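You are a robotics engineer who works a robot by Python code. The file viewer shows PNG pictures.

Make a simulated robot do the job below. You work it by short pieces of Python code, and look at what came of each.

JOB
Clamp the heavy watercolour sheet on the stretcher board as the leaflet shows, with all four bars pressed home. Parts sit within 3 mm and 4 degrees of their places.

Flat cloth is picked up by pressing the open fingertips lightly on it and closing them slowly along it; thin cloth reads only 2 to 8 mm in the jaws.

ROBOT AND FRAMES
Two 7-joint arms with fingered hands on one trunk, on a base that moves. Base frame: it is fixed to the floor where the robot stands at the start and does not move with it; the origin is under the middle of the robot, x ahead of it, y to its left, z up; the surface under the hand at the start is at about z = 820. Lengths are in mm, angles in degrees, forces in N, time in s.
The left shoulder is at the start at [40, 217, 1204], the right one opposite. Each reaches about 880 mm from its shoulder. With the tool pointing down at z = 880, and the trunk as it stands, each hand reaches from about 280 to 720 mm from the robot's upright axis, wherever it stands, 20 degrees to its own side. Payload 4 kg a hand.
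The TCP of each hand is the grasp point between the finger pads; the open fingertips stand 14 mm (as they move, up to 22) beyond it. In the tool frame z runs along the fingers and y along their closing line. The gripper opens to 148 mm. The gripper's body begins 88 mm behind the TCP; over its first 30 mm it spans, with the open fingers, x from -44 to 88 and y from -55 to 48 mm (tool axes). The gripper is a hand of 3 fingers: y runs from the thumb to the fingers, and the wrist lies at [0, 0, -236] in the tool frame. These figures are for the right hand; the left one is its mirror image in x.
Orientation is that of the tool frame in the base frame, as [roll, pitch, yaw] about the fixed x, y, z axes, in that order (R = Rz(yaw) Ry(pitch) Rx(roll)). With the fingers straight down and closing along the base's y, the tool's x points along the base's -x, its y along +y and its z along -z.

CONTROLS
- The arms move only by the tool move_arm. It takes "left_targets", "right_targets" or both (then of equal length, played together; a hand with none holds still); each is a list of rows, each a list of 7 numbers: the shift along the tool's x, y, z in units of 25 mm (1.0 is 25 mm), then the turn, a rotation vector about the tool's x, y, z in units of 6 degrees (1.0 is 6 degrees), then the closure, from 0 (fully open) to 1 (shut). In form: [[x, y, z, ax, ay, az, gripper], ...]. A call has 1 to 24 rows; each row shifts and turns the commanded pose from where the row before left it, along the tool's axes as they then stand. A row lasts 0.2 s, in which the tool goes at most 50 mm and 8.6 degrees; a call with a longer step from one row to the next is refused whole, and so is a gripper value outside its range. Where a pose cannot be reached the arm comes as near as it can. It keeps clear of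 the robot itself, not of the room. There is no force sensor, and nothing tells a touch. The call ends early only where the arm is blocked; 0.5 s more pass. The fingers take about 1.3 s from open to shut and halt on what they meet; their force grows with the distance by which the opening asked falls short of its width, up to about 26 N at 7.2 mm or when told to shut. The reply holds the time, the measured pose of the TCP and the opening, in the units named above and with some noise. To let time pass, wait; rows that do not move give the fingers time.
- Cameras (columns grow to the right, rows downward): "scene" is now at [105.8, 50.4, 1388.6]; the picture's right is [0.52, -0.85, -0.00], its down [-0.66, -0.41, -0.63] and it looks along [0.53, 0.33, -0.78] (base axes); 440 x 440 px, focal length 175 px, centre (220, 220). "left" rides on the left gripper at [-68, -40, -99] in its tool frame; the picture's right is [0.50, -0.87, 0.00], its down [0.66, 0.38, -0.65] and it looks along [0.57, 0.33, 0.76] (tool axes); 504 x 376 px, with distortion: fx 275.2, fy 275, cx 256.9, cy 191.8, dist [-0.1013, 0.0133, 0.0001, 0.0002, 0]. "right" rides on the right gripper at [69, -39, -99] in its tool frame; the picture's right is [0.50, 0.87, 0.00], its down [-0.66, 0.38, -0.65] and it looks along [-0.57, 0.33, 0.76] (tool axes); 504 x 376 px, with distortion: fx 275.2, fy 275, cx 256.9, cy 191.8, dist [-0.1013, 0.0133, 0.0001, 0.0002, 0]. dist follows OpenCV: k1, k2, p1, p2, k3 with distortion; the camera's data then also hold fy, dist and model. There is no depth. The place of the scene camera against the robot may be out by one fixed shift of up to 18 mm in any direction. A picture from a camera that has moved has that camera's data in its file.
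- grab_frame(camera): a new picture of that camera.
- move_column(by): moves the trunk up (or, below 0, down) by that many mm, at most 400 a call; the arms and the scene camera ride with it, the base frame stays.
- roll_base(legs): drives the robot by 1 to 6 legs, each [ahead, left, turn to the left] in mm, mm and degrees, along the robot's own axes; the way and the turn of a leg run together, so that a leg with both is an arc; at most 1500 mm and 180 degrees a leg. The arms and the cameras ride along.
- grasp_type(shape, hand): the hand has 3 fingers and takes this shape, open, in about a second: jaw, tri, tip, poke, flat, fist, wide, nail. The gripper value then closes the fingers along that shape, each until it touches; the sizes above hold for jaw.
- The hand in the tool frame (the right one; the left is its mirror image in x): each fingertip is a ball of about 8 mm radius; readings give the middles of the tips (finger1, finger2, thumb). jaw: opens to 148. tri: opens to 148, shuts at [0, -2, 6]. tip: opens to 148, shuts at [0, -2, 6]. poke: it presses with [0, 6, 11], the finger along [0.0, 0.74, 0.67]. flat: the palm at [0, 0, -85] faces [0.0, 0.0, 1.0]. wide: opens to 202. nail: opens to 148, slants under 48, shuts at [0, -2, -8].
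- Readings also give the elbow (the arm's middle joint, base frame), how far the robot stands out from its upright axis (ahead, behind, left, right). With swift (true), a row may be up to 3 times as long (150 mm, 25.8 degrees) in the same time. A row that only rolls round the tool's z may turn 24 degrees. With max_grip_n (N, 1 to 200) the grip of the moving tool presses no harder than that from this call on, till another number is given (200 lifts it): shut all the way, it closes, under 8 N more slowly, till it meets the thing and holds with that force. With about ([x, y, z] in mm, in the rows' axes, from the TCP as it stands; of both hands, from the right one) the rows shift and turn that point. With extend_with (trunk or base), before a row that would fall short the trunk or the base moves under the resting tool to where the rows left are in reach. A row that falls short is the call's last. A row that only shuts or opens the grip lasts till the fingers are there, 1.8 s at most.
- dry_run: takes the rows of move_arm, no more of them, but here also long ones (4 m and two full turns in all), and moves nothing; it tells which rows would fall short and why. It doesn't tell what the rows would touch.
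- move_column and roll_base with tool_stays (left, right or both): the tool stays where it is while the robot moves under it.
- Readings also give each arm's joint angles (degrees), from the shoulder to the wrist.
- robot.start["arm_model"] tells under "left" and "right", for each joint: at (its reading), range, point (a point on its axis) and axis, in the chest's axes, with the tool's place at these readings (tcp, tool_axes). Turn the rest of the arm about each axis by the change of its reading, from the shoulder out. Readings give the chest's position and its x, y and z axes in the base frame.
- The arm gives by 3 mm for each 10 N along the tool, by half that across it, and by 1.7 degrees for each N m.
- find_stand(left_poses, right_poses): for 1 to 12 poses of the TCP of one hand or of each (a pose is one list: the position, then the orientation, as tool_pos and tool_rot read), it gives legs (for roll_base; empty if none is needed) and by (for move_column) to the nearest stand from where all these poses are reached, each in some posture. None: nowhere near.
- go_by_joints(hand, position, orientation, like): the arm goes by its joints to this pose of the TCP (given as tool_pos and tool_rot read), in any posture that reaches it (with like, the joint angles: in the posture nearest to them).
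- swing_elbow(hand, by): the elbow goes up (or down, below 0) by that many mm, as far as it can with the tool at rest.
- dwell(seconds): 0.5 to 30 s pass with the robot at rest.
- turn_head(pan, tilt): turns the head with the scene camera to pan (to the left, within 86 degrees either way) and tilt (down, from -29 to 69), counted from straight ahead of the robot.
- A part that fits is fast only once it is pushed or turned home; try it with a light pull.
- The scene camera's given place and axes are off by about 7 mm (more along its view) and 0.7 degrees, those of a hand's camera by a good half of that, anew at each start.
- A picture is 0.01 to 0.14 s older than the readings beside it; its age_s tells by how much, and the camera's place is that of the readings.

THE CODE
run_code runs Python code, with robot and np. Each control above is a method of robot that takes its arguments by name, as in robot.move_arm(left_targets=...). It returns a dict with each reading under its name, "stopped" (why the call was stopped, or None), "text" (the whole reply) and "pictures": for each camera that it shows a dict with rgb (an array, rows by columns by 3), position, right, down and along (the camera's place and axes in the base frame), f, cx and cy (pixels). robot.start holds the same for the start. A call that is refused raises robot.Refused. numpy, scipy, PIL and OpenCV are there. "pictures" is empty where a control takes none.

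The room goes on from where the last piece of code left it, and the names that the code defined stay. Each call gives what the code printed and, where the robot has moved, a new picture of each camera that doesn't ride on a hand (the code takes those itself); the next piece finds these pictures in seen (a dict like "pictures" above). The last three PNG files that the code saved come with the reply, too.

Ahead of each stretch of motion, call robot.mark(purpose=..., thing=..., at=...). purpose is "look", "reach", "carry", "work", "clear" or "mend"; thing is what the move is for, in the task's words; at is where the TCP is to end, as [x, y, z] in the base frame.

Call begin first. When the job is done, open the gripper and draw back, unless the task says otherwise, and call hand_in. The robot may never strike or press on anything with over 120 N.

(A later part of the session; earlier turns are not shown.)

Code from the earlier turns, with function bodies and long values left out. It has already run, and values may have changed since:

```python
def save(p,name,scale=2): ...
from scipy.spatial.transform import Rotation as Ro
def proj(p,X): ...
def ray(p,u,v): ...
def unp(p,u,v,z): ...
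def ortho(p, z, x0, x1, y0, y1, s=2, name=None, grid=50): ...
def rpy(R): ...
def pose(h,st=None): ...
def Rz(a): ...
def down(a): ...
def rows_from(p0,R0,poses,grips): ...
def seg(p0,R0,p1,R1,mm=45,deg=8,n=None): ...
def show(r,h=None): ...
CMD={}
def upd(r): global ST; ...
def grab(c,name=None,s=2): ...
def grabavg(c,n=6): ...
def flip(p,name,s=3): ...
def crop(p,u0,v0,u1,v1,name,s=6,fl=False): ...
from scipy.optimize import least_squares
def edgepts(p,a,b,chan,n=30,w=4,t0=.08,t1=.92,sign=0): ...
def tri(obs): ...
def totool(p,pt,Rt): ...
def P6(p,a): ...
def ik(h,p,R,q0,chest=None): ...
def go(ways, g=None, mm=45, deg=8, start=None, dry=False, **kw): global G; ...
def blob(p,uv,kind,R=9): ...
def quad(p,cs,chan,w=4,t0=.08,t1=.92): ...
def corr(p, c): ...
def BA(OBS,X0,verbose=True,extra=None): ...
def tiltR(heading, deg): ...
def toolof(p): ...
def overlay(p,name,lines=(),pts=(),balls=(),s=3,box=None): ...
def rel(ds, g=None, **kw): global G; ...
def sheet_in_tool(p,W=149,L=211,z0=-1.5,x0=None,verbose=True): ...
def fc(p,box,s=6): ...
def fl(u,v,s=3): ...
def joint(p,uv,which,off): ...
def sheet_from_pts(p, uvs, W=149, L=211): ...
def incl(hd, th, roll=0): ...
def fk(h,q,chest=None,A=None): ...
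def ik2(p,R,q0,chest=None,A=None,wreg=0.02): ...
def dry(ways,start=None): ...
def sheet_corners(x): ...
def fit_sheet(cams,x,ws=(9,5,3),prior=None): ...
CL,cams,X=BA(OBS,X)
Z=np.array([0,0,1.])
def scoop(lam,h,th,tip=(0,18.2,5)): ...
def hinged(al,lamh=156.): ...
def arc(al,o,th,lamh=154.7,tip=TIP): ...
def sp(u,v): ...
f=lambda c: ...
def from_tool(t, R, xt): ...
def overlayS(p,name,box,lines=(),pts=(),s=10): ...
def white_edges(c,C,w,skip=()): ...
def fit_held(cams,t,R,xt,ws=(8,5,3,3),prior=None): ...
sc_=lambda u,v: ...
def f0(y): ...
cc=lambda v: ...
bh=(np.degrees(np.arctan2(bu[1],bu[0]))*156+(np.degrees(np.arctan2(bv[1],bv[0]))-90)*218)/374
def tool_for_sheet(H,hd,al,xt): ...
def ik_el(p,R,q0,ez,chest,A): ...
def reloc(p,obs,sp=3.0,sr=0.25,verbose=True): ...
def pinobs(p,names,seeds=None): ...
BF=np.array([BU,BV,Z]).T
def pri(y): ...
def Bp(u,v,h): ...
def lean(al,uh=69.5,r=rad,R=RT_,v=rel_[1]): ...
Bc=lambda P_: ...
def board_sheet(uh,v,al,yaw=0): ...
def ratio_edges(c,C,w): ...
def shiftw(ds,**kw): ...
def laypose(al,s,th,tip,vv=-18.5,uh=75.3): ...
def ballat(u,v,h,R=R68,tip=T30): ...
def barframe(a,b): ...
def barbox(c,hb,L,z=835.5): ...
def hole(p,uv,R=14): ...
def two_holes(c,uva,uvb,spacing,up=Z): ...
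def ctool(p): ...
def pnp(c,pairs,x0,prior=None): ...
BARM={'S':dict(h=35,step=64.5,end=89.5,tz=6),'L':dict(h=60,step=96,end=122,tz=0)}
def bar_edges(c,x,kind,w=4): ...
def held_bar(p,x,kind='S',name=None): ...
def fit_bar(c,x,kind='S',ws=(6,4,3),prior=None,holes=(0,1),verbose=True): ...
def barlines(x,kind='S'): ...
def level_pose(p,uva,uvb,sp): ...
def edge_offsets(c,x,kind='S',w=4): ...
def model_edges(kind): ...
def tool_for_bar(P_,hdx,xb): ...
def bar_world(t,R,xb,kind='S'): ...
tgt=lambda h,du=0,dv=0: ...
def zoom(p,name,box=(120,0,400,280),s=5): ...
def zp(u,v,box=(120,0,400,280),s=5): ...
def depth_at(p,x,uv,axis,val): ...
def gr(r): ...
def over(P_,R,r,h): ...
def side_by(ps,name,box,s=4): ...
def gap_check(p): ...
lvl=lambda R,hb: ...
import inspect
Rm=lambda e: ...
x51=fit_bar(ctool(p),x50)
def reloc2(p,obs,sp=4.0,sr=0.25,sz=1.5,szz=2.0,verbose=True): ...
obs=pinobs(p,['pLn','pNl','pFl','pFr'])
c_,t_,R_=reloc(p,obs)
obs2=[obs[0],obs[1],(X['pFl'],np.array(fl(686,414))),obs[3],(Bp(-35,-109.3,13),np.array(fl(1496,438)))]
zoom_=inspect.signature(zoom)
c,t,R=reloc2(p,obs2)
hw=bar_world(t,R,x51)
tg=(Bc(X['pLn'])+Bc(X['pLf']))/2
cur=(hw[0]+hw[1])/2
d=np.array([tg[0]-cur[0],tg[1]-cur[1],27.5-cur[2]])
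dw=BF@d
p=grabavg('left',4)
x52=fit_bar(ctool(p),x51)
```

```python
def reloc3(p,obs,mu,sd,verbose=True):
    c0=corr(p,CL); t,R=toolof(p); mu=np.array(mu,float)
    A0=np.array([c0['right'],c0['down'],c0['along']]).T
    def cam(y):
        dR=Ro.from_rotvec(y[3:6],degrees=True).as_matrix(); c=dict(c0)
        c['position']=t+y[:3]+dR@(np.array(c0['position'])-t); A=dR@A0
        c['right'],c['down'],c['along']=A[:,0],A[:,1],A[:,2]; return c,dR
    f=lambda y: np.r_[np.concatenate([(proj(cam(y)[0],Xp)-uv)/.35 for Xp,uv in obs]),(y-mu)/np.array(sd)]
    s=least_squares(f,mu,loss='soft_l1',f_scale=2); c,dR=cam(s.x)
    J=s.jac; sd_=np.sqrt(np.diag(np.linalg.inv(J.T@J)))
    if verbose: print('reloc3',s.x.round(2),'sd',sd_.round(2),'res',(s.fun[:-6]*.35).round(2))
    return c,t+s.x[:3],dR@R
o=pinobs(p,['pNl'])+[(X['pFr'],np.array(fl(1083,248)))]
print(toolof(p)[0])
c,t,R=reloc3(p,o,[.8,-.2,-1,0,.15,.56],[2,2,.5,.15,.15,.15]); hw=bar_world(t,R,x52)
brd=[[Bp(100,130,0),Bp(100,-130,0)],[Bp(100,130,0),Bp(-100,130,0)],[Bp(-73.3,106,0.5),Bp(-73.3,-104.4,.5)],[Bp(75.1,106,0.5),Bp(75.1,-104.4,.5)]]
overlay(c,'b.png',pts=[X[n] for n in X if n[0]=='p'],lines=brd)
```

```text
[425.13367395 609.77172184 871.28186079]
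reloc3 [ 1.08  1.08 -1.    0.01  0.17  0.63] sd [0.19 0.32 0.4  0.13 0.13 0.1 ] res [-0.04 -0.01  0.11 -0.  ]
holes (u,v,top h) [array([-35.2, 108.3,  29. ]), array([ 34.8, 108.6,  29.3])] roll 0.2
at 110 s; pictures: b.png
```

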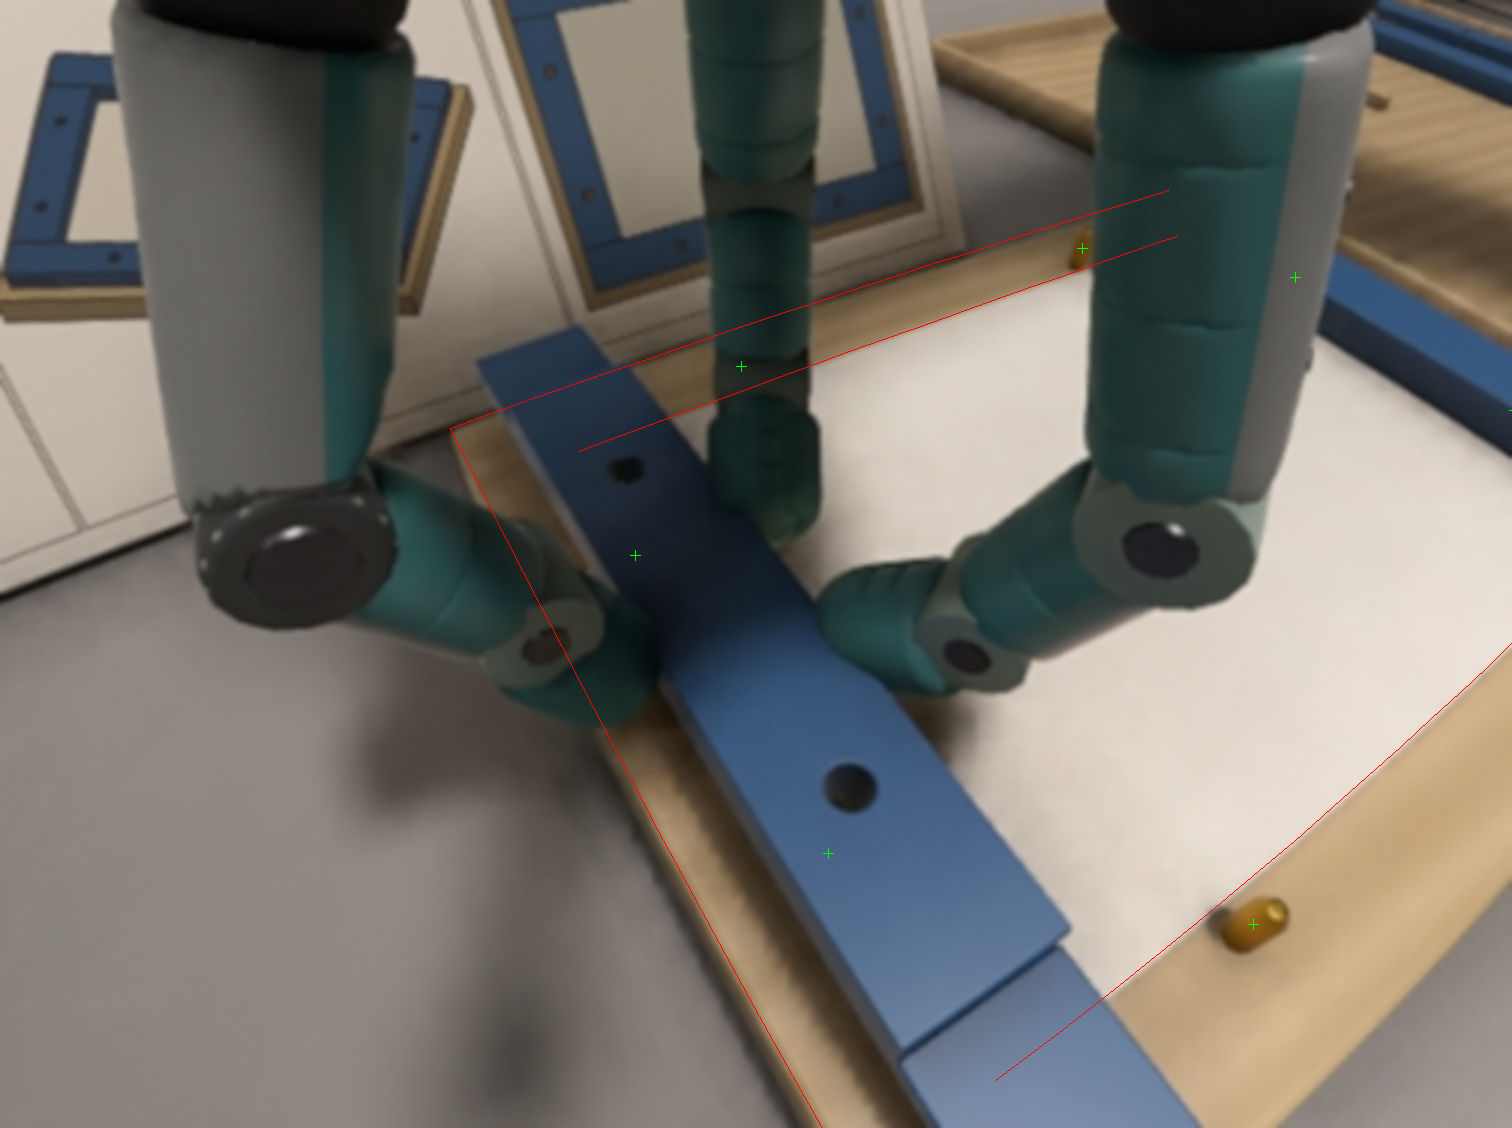

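```python
r=shiftw([BF@np.array([0.1,0.8,-3.5]),BF@np.array([0,0,-3.5])])
p=grabavg('left',4); 
x53=fit_bar(ctool(p),x52)
o=pinobs(p,['pNl'])
c,t,R=reloc3(p,o,[1,1,-1,0,.15,.6],[2,2,.5,.1,.1,.1]); hw=bar_world(t,R,x53)
overlay(c,'b.png',pts=[X[n] for n in X if n[0]=='p'],lines=brd)
zoom(p,'c.png',box=(180,80,260,150),s=12)
```

```text
stopped None; time 110.5; left_tool_pos [426.5, 613.7, 865.5]; left_tool_rot [-179.6, 0.1, 6.2]; left_width 30.3; left_fingertips [[-15.6, 12.6, 3.6], [14.8, 12.0, 4.2], [-0.6, -24.2, 6.4]]; left_joint angles [64.0, 50.0, 105.7, 80.5, 71.0, 111.3, -42.5]; left_elbow [450.4, 333.0, 1105.9]; robot x, y, heading [2.2, 0.7, -29.7]; chest position [6.0, 2.0, 1203.7]; 
cmd [422.  611.4 862.4] [-179.6    0.3    6.4]
bar [-1.49 -5.86  2.63 -1.64  0.12  0.  ] n [26, 28, 7, 5, 6, 7] hole res [[-0.08, -0.06], [0.07, -0.11]] edge res 0.12
reloc3 [ 0.7  -1.04 -0.92 -0.    0.15  0.61] sd [0.17 0.44 0.5  0.1  0.1  0.1 ] res [-0.03  0.01]
holes (u,v,top h) [array([-35.7, 109.6,  22.1]), array([ 34.3, 110. ,  21.9])] roll 1.1
at 110 s; pictures: scene, b.png, c.png
```

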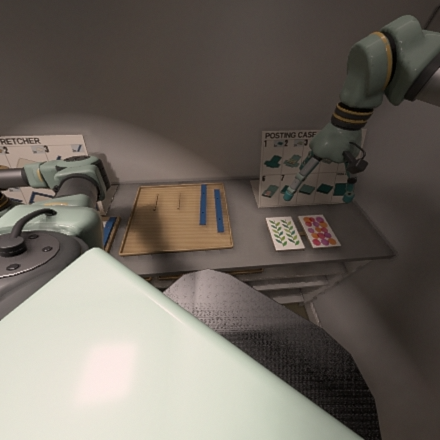

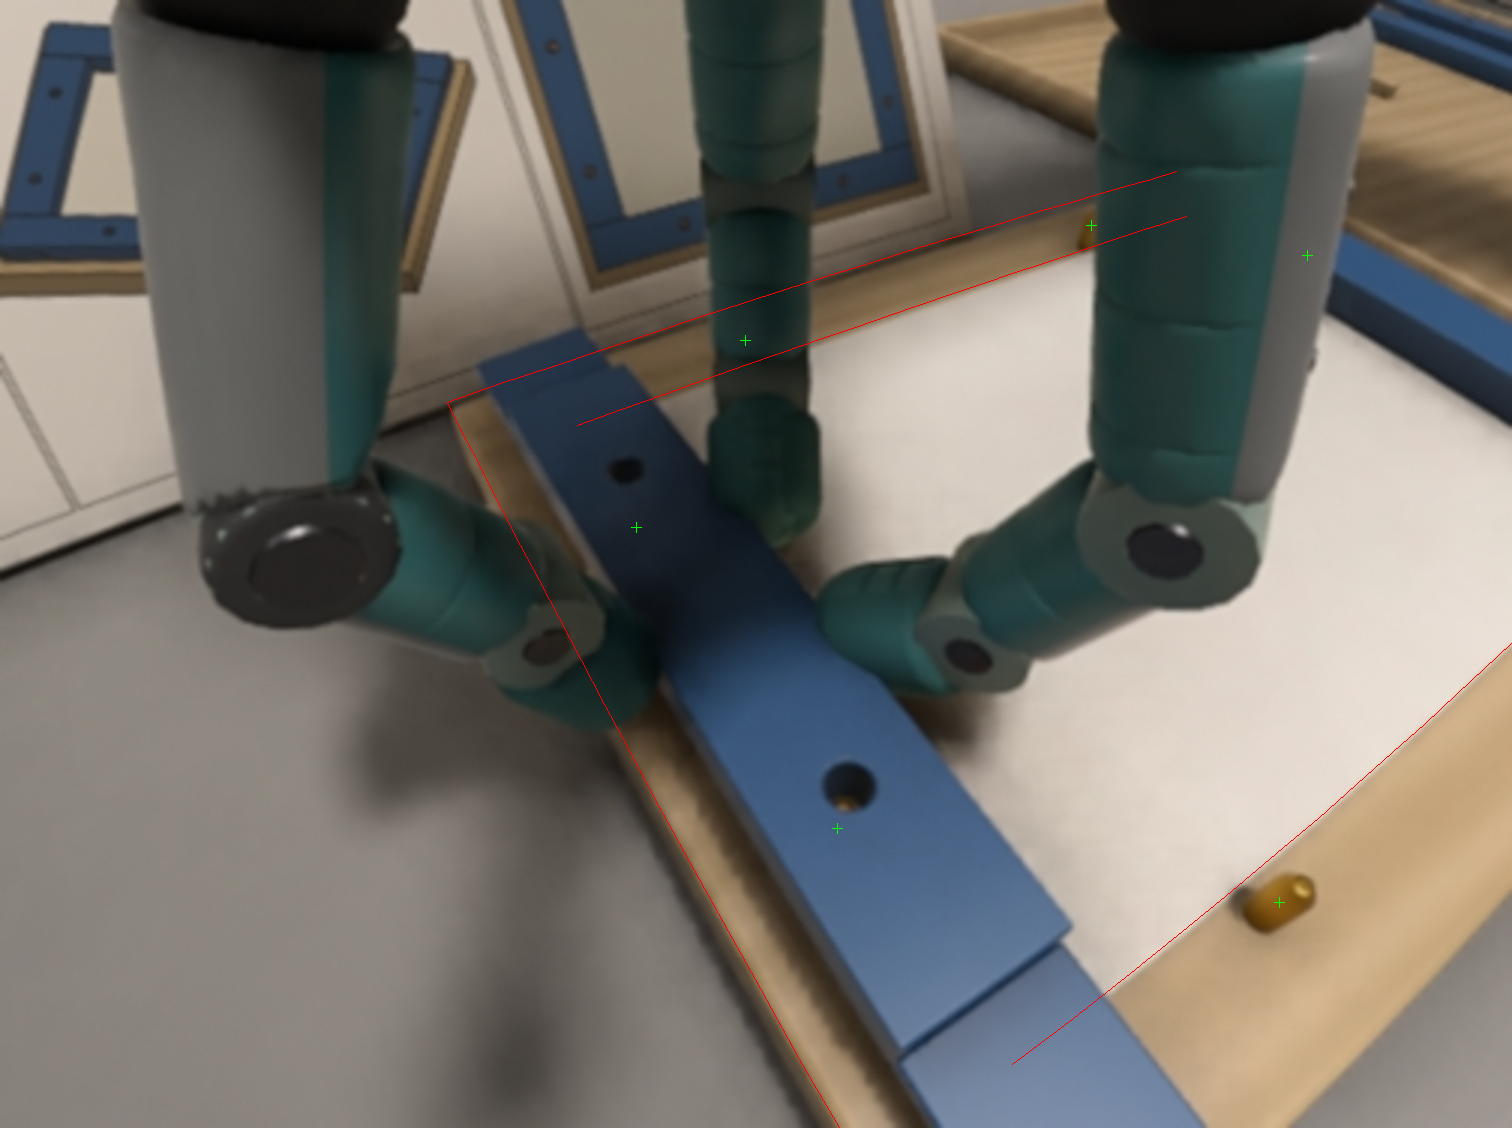

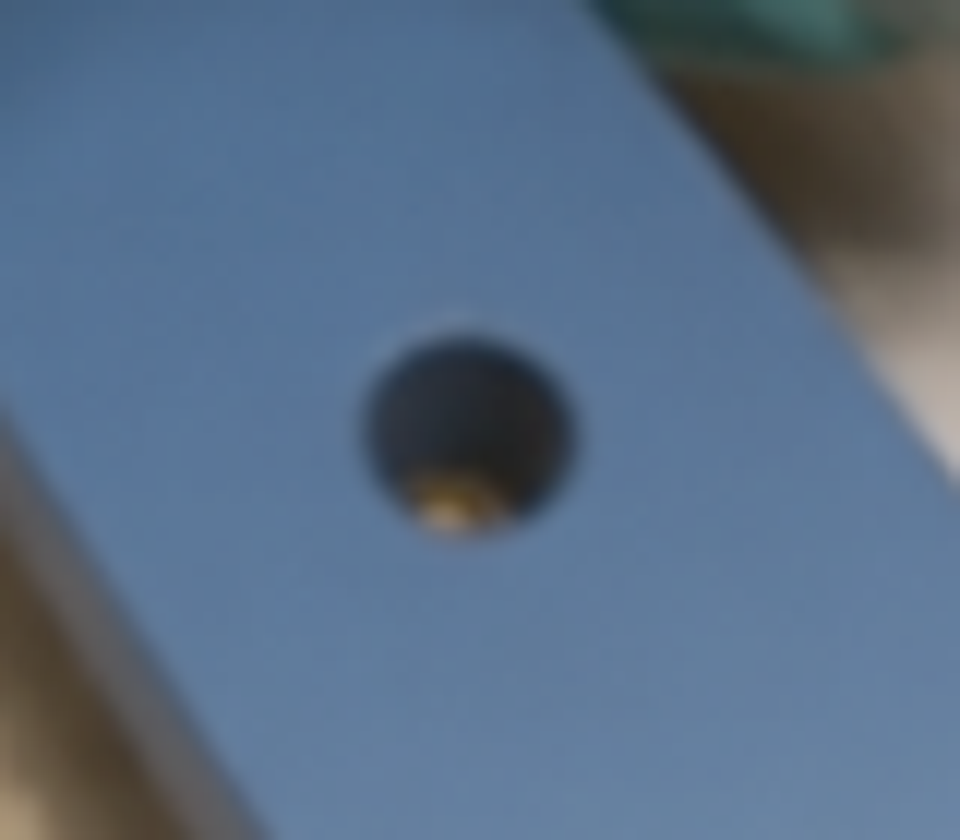

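```python
r=shiftw([BF@np.array([0.3,-0.2,-3.5]),BF@np.array([0,0,-3.5]),BF@np.array([0,0,-3])])
p=grabavg('left',4); 
x54=fit_bar(ctool(p),x53)
o=pinobs(p,['pNl'])
c,t,R=reloc3(p,o,[1,0,-1,0,.15,.6],[2,2,.5,.1,.1,.1]); hw=bar_world(t,R,x54)
overlay(c,'b.png',pts=[X[n] for n in X if n[0]=='p'],lines=brd)
```

```text
stopped None; time 111.4; left_tool_pos [425.5, 613.8, 856.2]; left_tool_rot [-179.3, 0.0, 6.2]; left_width 30.7; left_fingertips [[-15.6, 12.6, 3.6], [14.8, 12.0, 4.2], [-0.6, -24.2, 6.4]]; left_joint angles [62.6, 49.7, 107.1, 79.8, 72.4, 110.3, -41.6]; left_elbow [452.3, 332.9, 1100.5]; robot x, y, heading [2.2, 0.6, -29.7]; chest position [5.8, 1.3, 1203.8]; 
cmd [422.3 611.3 852.4] [-179.6    0.3    6.4]
bar [-1.33 -5.64  2.7  -1.54  0.27  0.04] n [27, 34, 7, 5, 6, 7] hole res [[-0.31, -0.32], [0.15, 0.24]] edge res 0.1
reloc3 [ 1.11 -0.04 -1.   -0.    0.15  0.6 ] sd [0.16 0.45 0.49 0.1  0.1  0.1 ] res [0. 0.]
holes (u,v,top h) [array([-35.6, 109.9,  13.9]), array([ 34.4, 110.1,  13.9])] roll 0.8
at 111 s; pictures: scene, b.png
```

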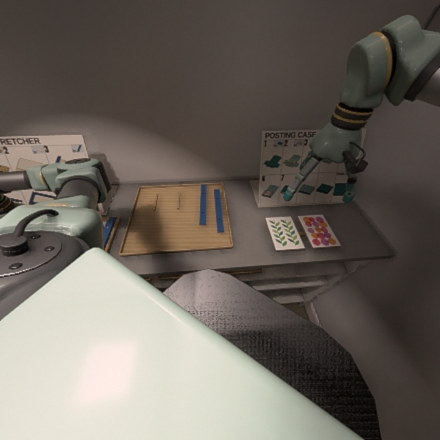

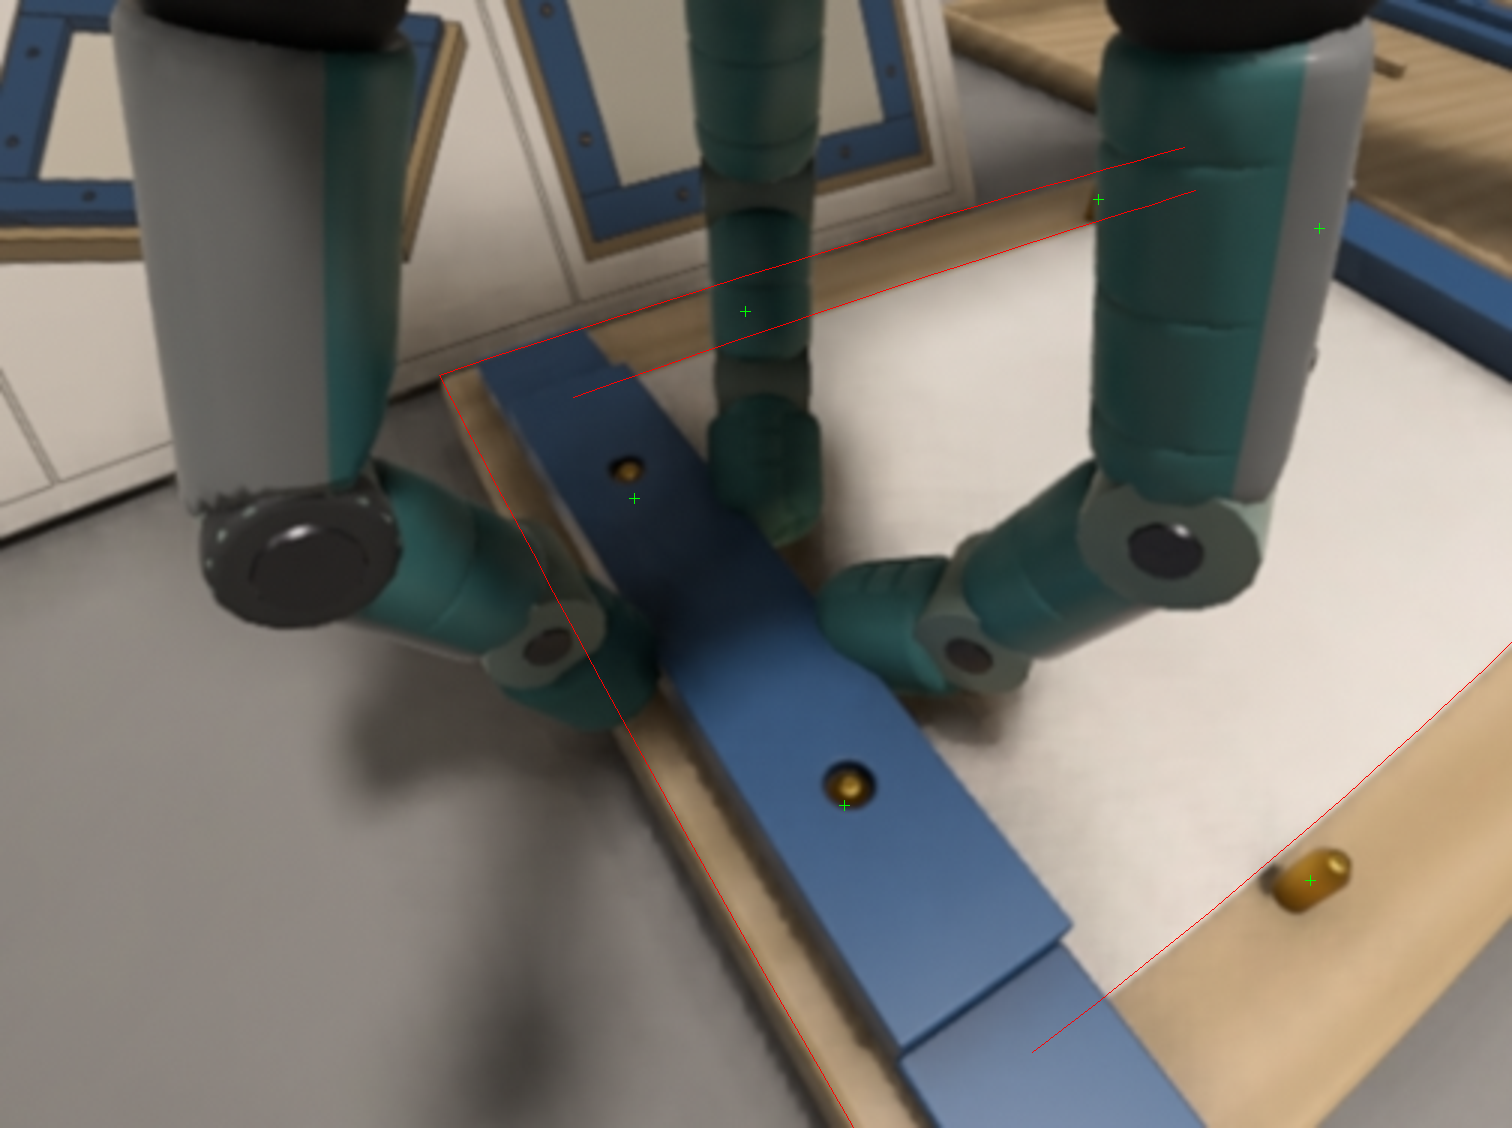

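```python
Ptop=Bp(0,109.35,13); Rp=down(bh-180)
robot.mark(purpose='work',thing='second short bar',at=[float(v) for v in over(Ptop,Rp,53,0)[0]])
t0=t-Z*1.5
r=rel([(0,0,0,gr(34))],max_grip_n=200)
ways=[(t0+Z*20,R,gr(44),12),(*over(Ptop,Rp,53,7),gr(53),18),(*over(Ptop,Rp,53,3),gr(53))]
r=go(ways,start=(t0,R))
p=grabavg('left',4)
o=pinobs(p,['pNl'])
c,t,R=reloc3(p,o,[1,0,-1,0,.15,.6],[2,2,.5,.1,.1,.1])
tips=[t+R@np.array(q) for q in r['left_fingertips']]; print([Bc(q) for q in tips])
overlay(c,'b.png',pts=[X[n] for n in X if n[0]=='p']+[Bp(-35,109.35,13),Bp(35,109.35,13)],lines=brd)
```

```text
stopped None; time 113.1; left_tool_pos [425.4, 614.2, 856.2]; left_tool_rot [-179.5, 0.0, 6.2]; left_width 54.9; left_fingertips [[-30.0, 16.8, 6.7], [33.8, 18.2, 5.1], [-0.2, -34.4, 6.1]]; left_joint angles [62.6, 49.9, 107.3, 79.5, 72.4, 110.3, -41.5]; left_elbow [450.9, 335.1, 1096.1]; robot x, y, heading [2.1, 0.7, -29.7]; chest position [5.0, 0.5, 1202.7]; 
cmd [422.3 611.3 852.4] [-179.6    0.3    6.4]
stopped None; time 114.7; left_tool_pos [421.5, 645.2, 869.3]; left_tool_rot [179.8, 0.0, 6.4]; left_width 89.1; left_fingertips [[-45.7, 26.3, 6.2], [45.3, 25.8, 5.9], [0.1, -52.7, 6.1]]; left_joint angles [62.2, 55.9, 107.5, 71.8, 70.5, 111.0, -39.9]; left_elbow [435.2, 367.6, 1112.1]; robot x, y, heading [2.2, 0.7, -29.7]; chest position [6.7, 0.3, 1203.7]; 
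reloc3 [ 0.46  0.23 -1.02  0.    0.15  0.6 ] sd [0.22 0.56 0.49 0.1  0.1  0.1 ] res [-0.   -0.01]
[array([-45.9, 109.6,  23.3]), array([ 45.1, 110.5,  23.4]), array([ -0.5, 188.8,  23.1])]
at 115 s; pictures: scene, b.png
```

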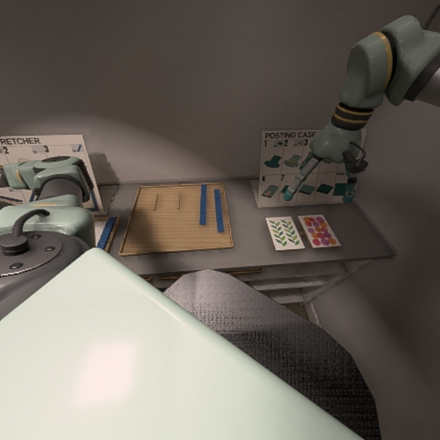

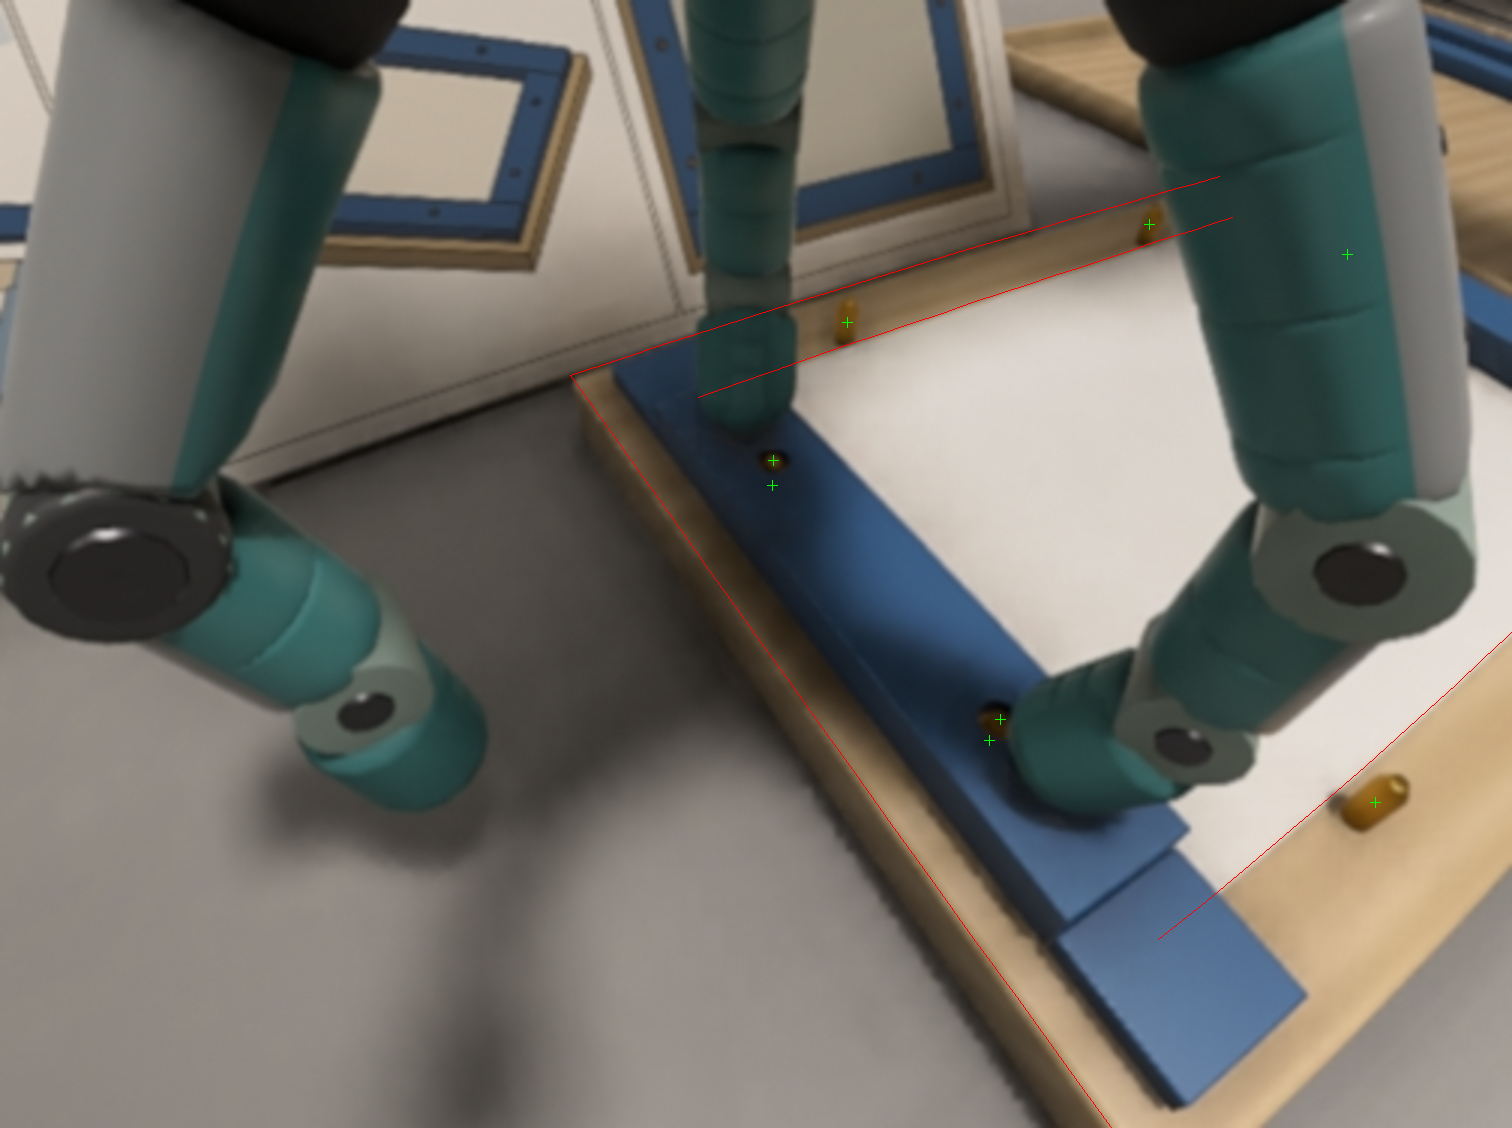

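```python
r=shiftw([(0,0,-6),(0,0,-5),(0,0,-5),(0,0,0)])
p=grabavg('left',4)
o=pinobs(p,['pNl','pFl'])
c,t,R=reloc3(p,o,[1,0,-1,0,.15,.6],[2,2,1.5,.1,.1,.1])
tips=[t+R@np.array(q) for q in r['left_fingertips']]; print([Bc(q) for q in tips])
overlay(c,'b.png',pts=[X[n] for n in X if n[0]=='p']+[Bp(-35,109.35,13),Bp(35,109.35,13)],lines=brd+[[Bp(-64,122.35,13),Bp(64,122.35,13)],[Bp(-64,96.35,13),Bp(64,96.35,13)],[Bp(-64,96.35,13),Bp(-64,122.35,13)],[Bp(-64,122.35,1),Bp(64,122.35,1)]])
```

```text
stopped None; time 116.1; left_tool_pos [418.8, 644.2, 865.9]; left_tool_rot [179.0, -0.1, 6.6]; left_width 88.4; left_fingertips [[-44.6, 27.3, 4.2], [47.4, 27.2, 5.3], [0.1, -52.7, 6.1]]; left_joint angles [61.0, 57.2, 109.3, 69.1, 70.4, 110.9, -38.5]; left_elbow [431.2, 374.3, 1109.7]; robot x, y, heading [2.2, 0.6, -29.7]; chest position [3.5, -3.6, 1203.5]; 
cmd [421.  643.6 852.5] [180.    0.    6.6]
reloc3 [ 0.65 -0.97 -0.8   0.01  0.07  0.52] sd [0.22 0.36 0.38 0.1  0.1  0.1 ] res [ 0.15 -0.16 -0.27  0.29]
[array([-46.8, 108.9,  22.7]), array([ 45.2, 109.8,  21.5]), array([ -2.9, 189.2,  19.4])]
at 116 s; pictures: scene, b.png
```

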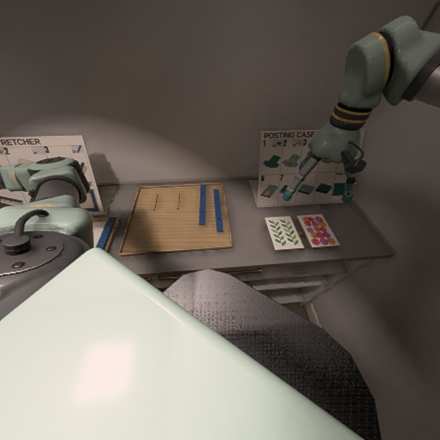

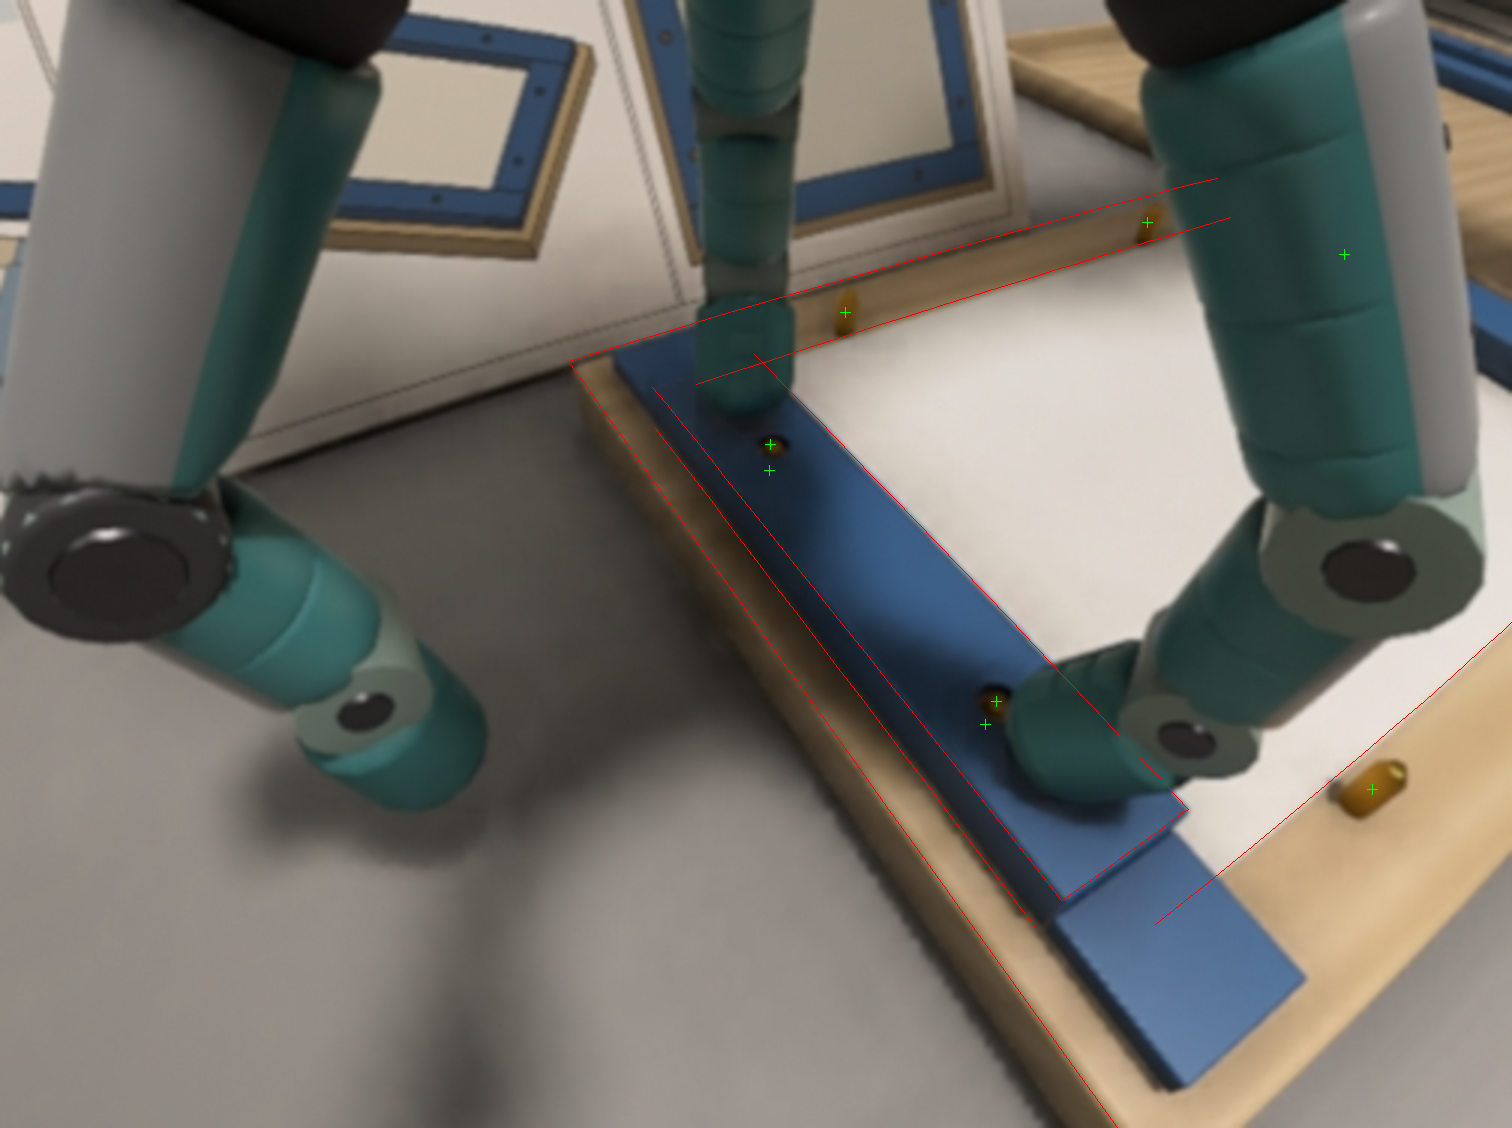

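```python
print({k:np.round(v,1) for k,v in X.items() if k[0]=='L'})
cL1=(X['L1n']+X['L1f'])/2; dd=X['L1f']-X['L1n']; hb1=np.degrees(np.arctan2(dd[1],dd[0])); print(cL1,hb1)
Rg=down(hb1-180); Pg=cL1-Rg@np.array([0,-8,2.5]); print(Pg)
pc,Rc=CMD['left']
ways=[(pc+np.array([0,-4,38]),Rc,gr(53),20),(np.array([450,470,915.]),Rc,gr(44)),(np.array([520,300,915.]),Rg,gr(36)),(Pg+np.array([-20,35,42]),Rg,gr(34)),(Pg+Z*30,Rg,gr(34),25)]
go(ways,start=(pc,Rc),dry=True)
print(BARM)
```

```text
{'L1f': array([702.3,  67.2, 835.4]), 'L1n': array([582.7,  59.2, 835.5]), 'L2f': array([669.9,   1.1, 835.5]), 'L2n': array([549.9, -11.2, 835.5])}
[642.50494042  63.22069507 835.49323868] 3.8494809768308986
[643.04202508  55.23874417 837.99323868]
19 every row is in reach
left fingertips at the last pose, as now bent (base frame): [[595.0, 25.0, 866.0], [686.0, 30.0, 866.0], [634.0, 108.0, 865.0]]
{'S': {'h': 35, 'step': 64.5, 'end': 89.5, 'tz': 6}, 'L': {'h': 60, 'step': 96, 'end': 122, 'tz': 0}}
at 116 s; pictures: scene
```

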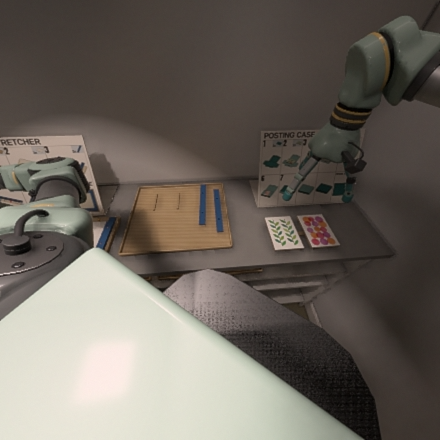

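```python
robot.mark(purpose='reach',thing='first long bar',at=[float(v) for v in Pg])
r=go(ways,start=(pc,Rc))
p=grabavg('left',4)
t,R=toolof(p); print(t.round(1))
xg=np.r_[R.T@(cL1-t),Ro.from_matrix(R.T@Rg).as_rotvec(degrees=True)]; print(xg.round(1))
x60=fit_bar(ctool(p),xg,kind='L',ws=(10,6,4,3),prior=lvl(R,hb1-180))
overlay(ctool(p),'b.png',lines=barlines(x60,'L'))
```

```text
stopped None; time 120.7; left_tool_pos [637.0, 54.1, 872.2]; left_tool_rot [179.7, 0.1, 3.4]; left_width 50.9; left_fingertips [[-29.0, 16.9, 5.4], [29.2, 16.9, 6.1], [0.6, -33.8, 5.8]]; left_joint angles [66.4, -17.8, 69.4, 87.1, 69.6, 125.9, 15.9]; left_elbow [385.8, -71.6, 1072.1]; robot x, y, heading [2.2, 0.6, -29.7]; chest position [6.5, -2.0, 1203.5]; 
[637.   52.1 872. ]
[  6.2 -11.   36.4   0.3   0.2  -0.6]
bar [  5.69 -11.15  35.86   0.35   0.14  -0.68] n [68, 54, 7] hole res [[-0.05, 0.1], [-0.71, -0.11]] edge res 0.03
at 121 s; pictures: scene, b.png
```

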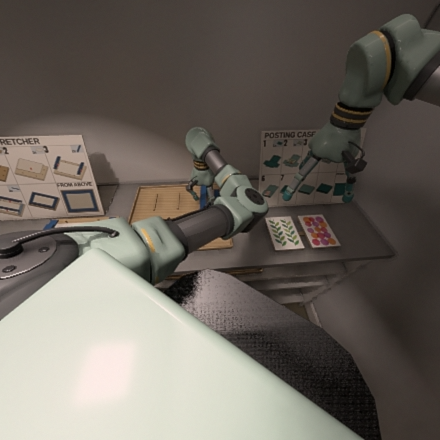

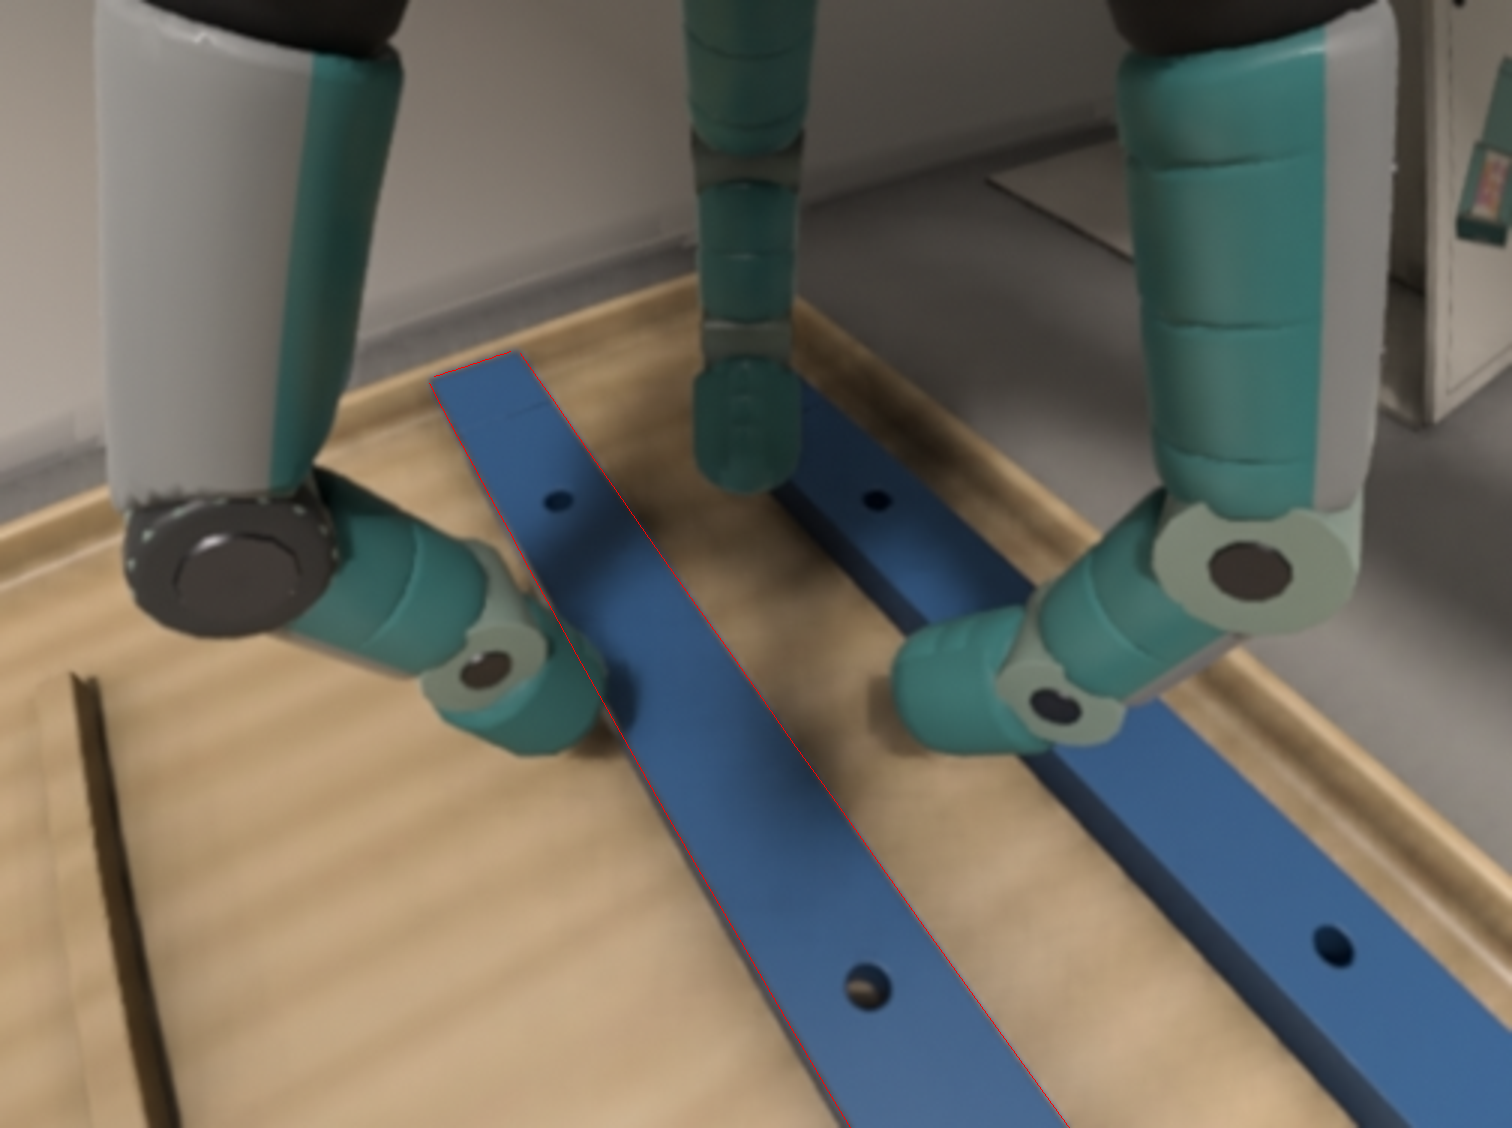

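```python
r=rel([(4.5,-3,14,0,0,-0.68),(1.2,-0.4,12),(0,0,5),(0,0,2.5)])
p=grabavg('left',4); t,R=toolof(p)
x61=fit_bar(ctool(p),[0,-7.7,2.4,0,0,0],kind='L',ws=(8,6,4,3),prior=lvl(R,hb1-180))
overlay(ctool(p),'b.png',lines=barlines(x61,'L'))
```

```text
stopped None; time 121.8; left_tool_pos [642.2, 57.7, 840.0]; left_tool_rot [179.7, 0.0, 3.9]; left_width 51.1; left_fingertips [[-29.0, 16.9, 5.4], [29.2, 16.9, 6.1], [0.6, -33.8, 5.8]]; left_joint angles [62.4, -15.8, 68.0, 83.6, 75.8, 123.5, 20.6]; left_elbow [386.3, -55.7, 1047.6]; robot x, y, heading [2.2, 0.6, -29.7]; chest position [4.6, -2.3, 1204.0]; 
cmd [648.5  59.  834.5] [180.    0.    4.5]
bar [ 0.12 -6.82  3.76  0.28  0.01 -0.1 ] n [61, 51, 7] hole res [[-0.13, 0.16], [-1.9, 0.01]] edge res 0.07
at 122 s; pictures: scene, b.png
```

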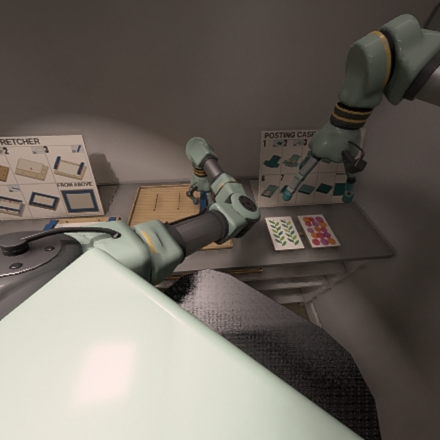

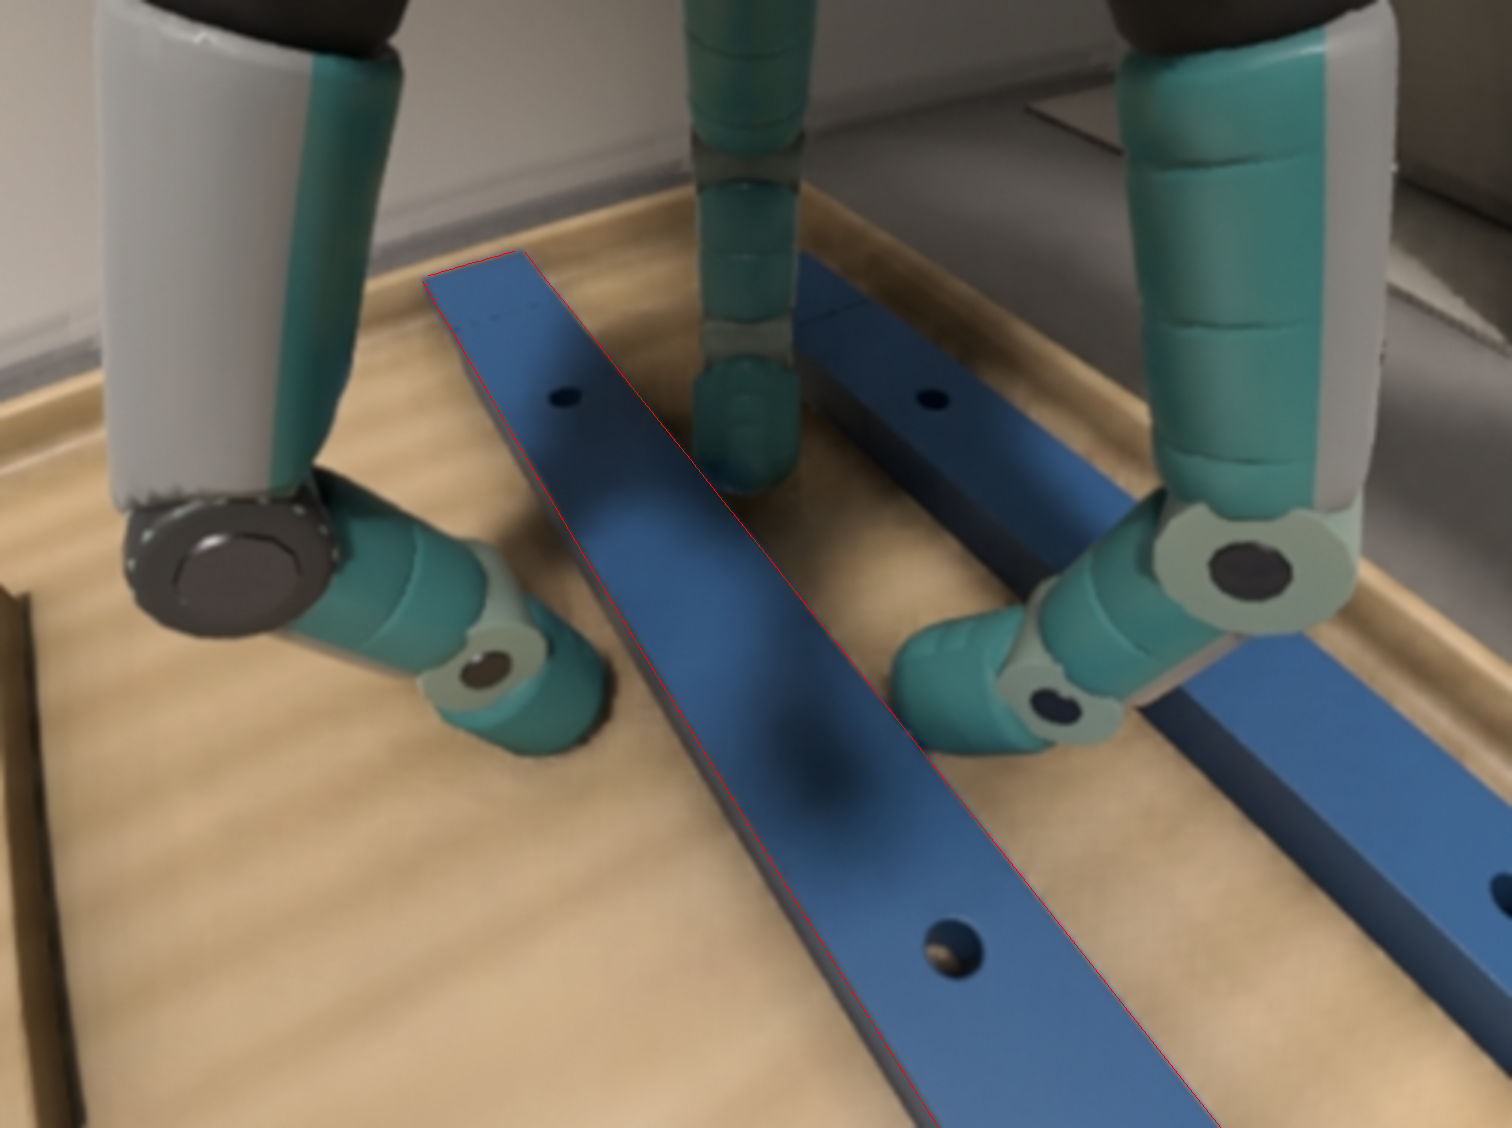

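```python
r=rel([(0,0,1.6),(0,0,0,1.0),(0,0,0),(0,0,0),(0,0,0),(0,0,0)],max_grip_n=9)
p=grabavg('left',4); t,R=toolof(p)
x62=fit_bar(ctool(p),[0,-6,2.4,0,0,0],kind='L',ws=(8,6,4,3))
overlay(ctool(p),'b.png',lines=barlines(x62,'L'))
```

```text
stopped None; time 123.7; left_tool_pos [644.4, 58.0, 840.4]; left_tool_rot [-179.8, 0.0, 3.9]; left_width 33.4; left_fingertips [[-13.2, 11.1, 4.0], [14.6, 11.5, 3.3], [-0.2, -26.5, 5.7]]; left_joint angles [62.2, -15.8, 67.7, 83.3, 75.8, 123.2, 21.2]; left_elbow [388.5, -57.0, 1046.5]; robot x, y, heading [2.1, 0.6, -29.7]; chest position [4.1, -2.0, 1204.0]; 
cmd [648.5  59.  832.9] [180.    0.    4.5]
bar [-0.35 -6.73  2.77 -0.34  0.03  0.18] n [53, 51, 7] hole res [[-0.24, 0.21], [-0.8, -0.0]] edge res 0.06
at 124 s; pictures: scene, b.png
```

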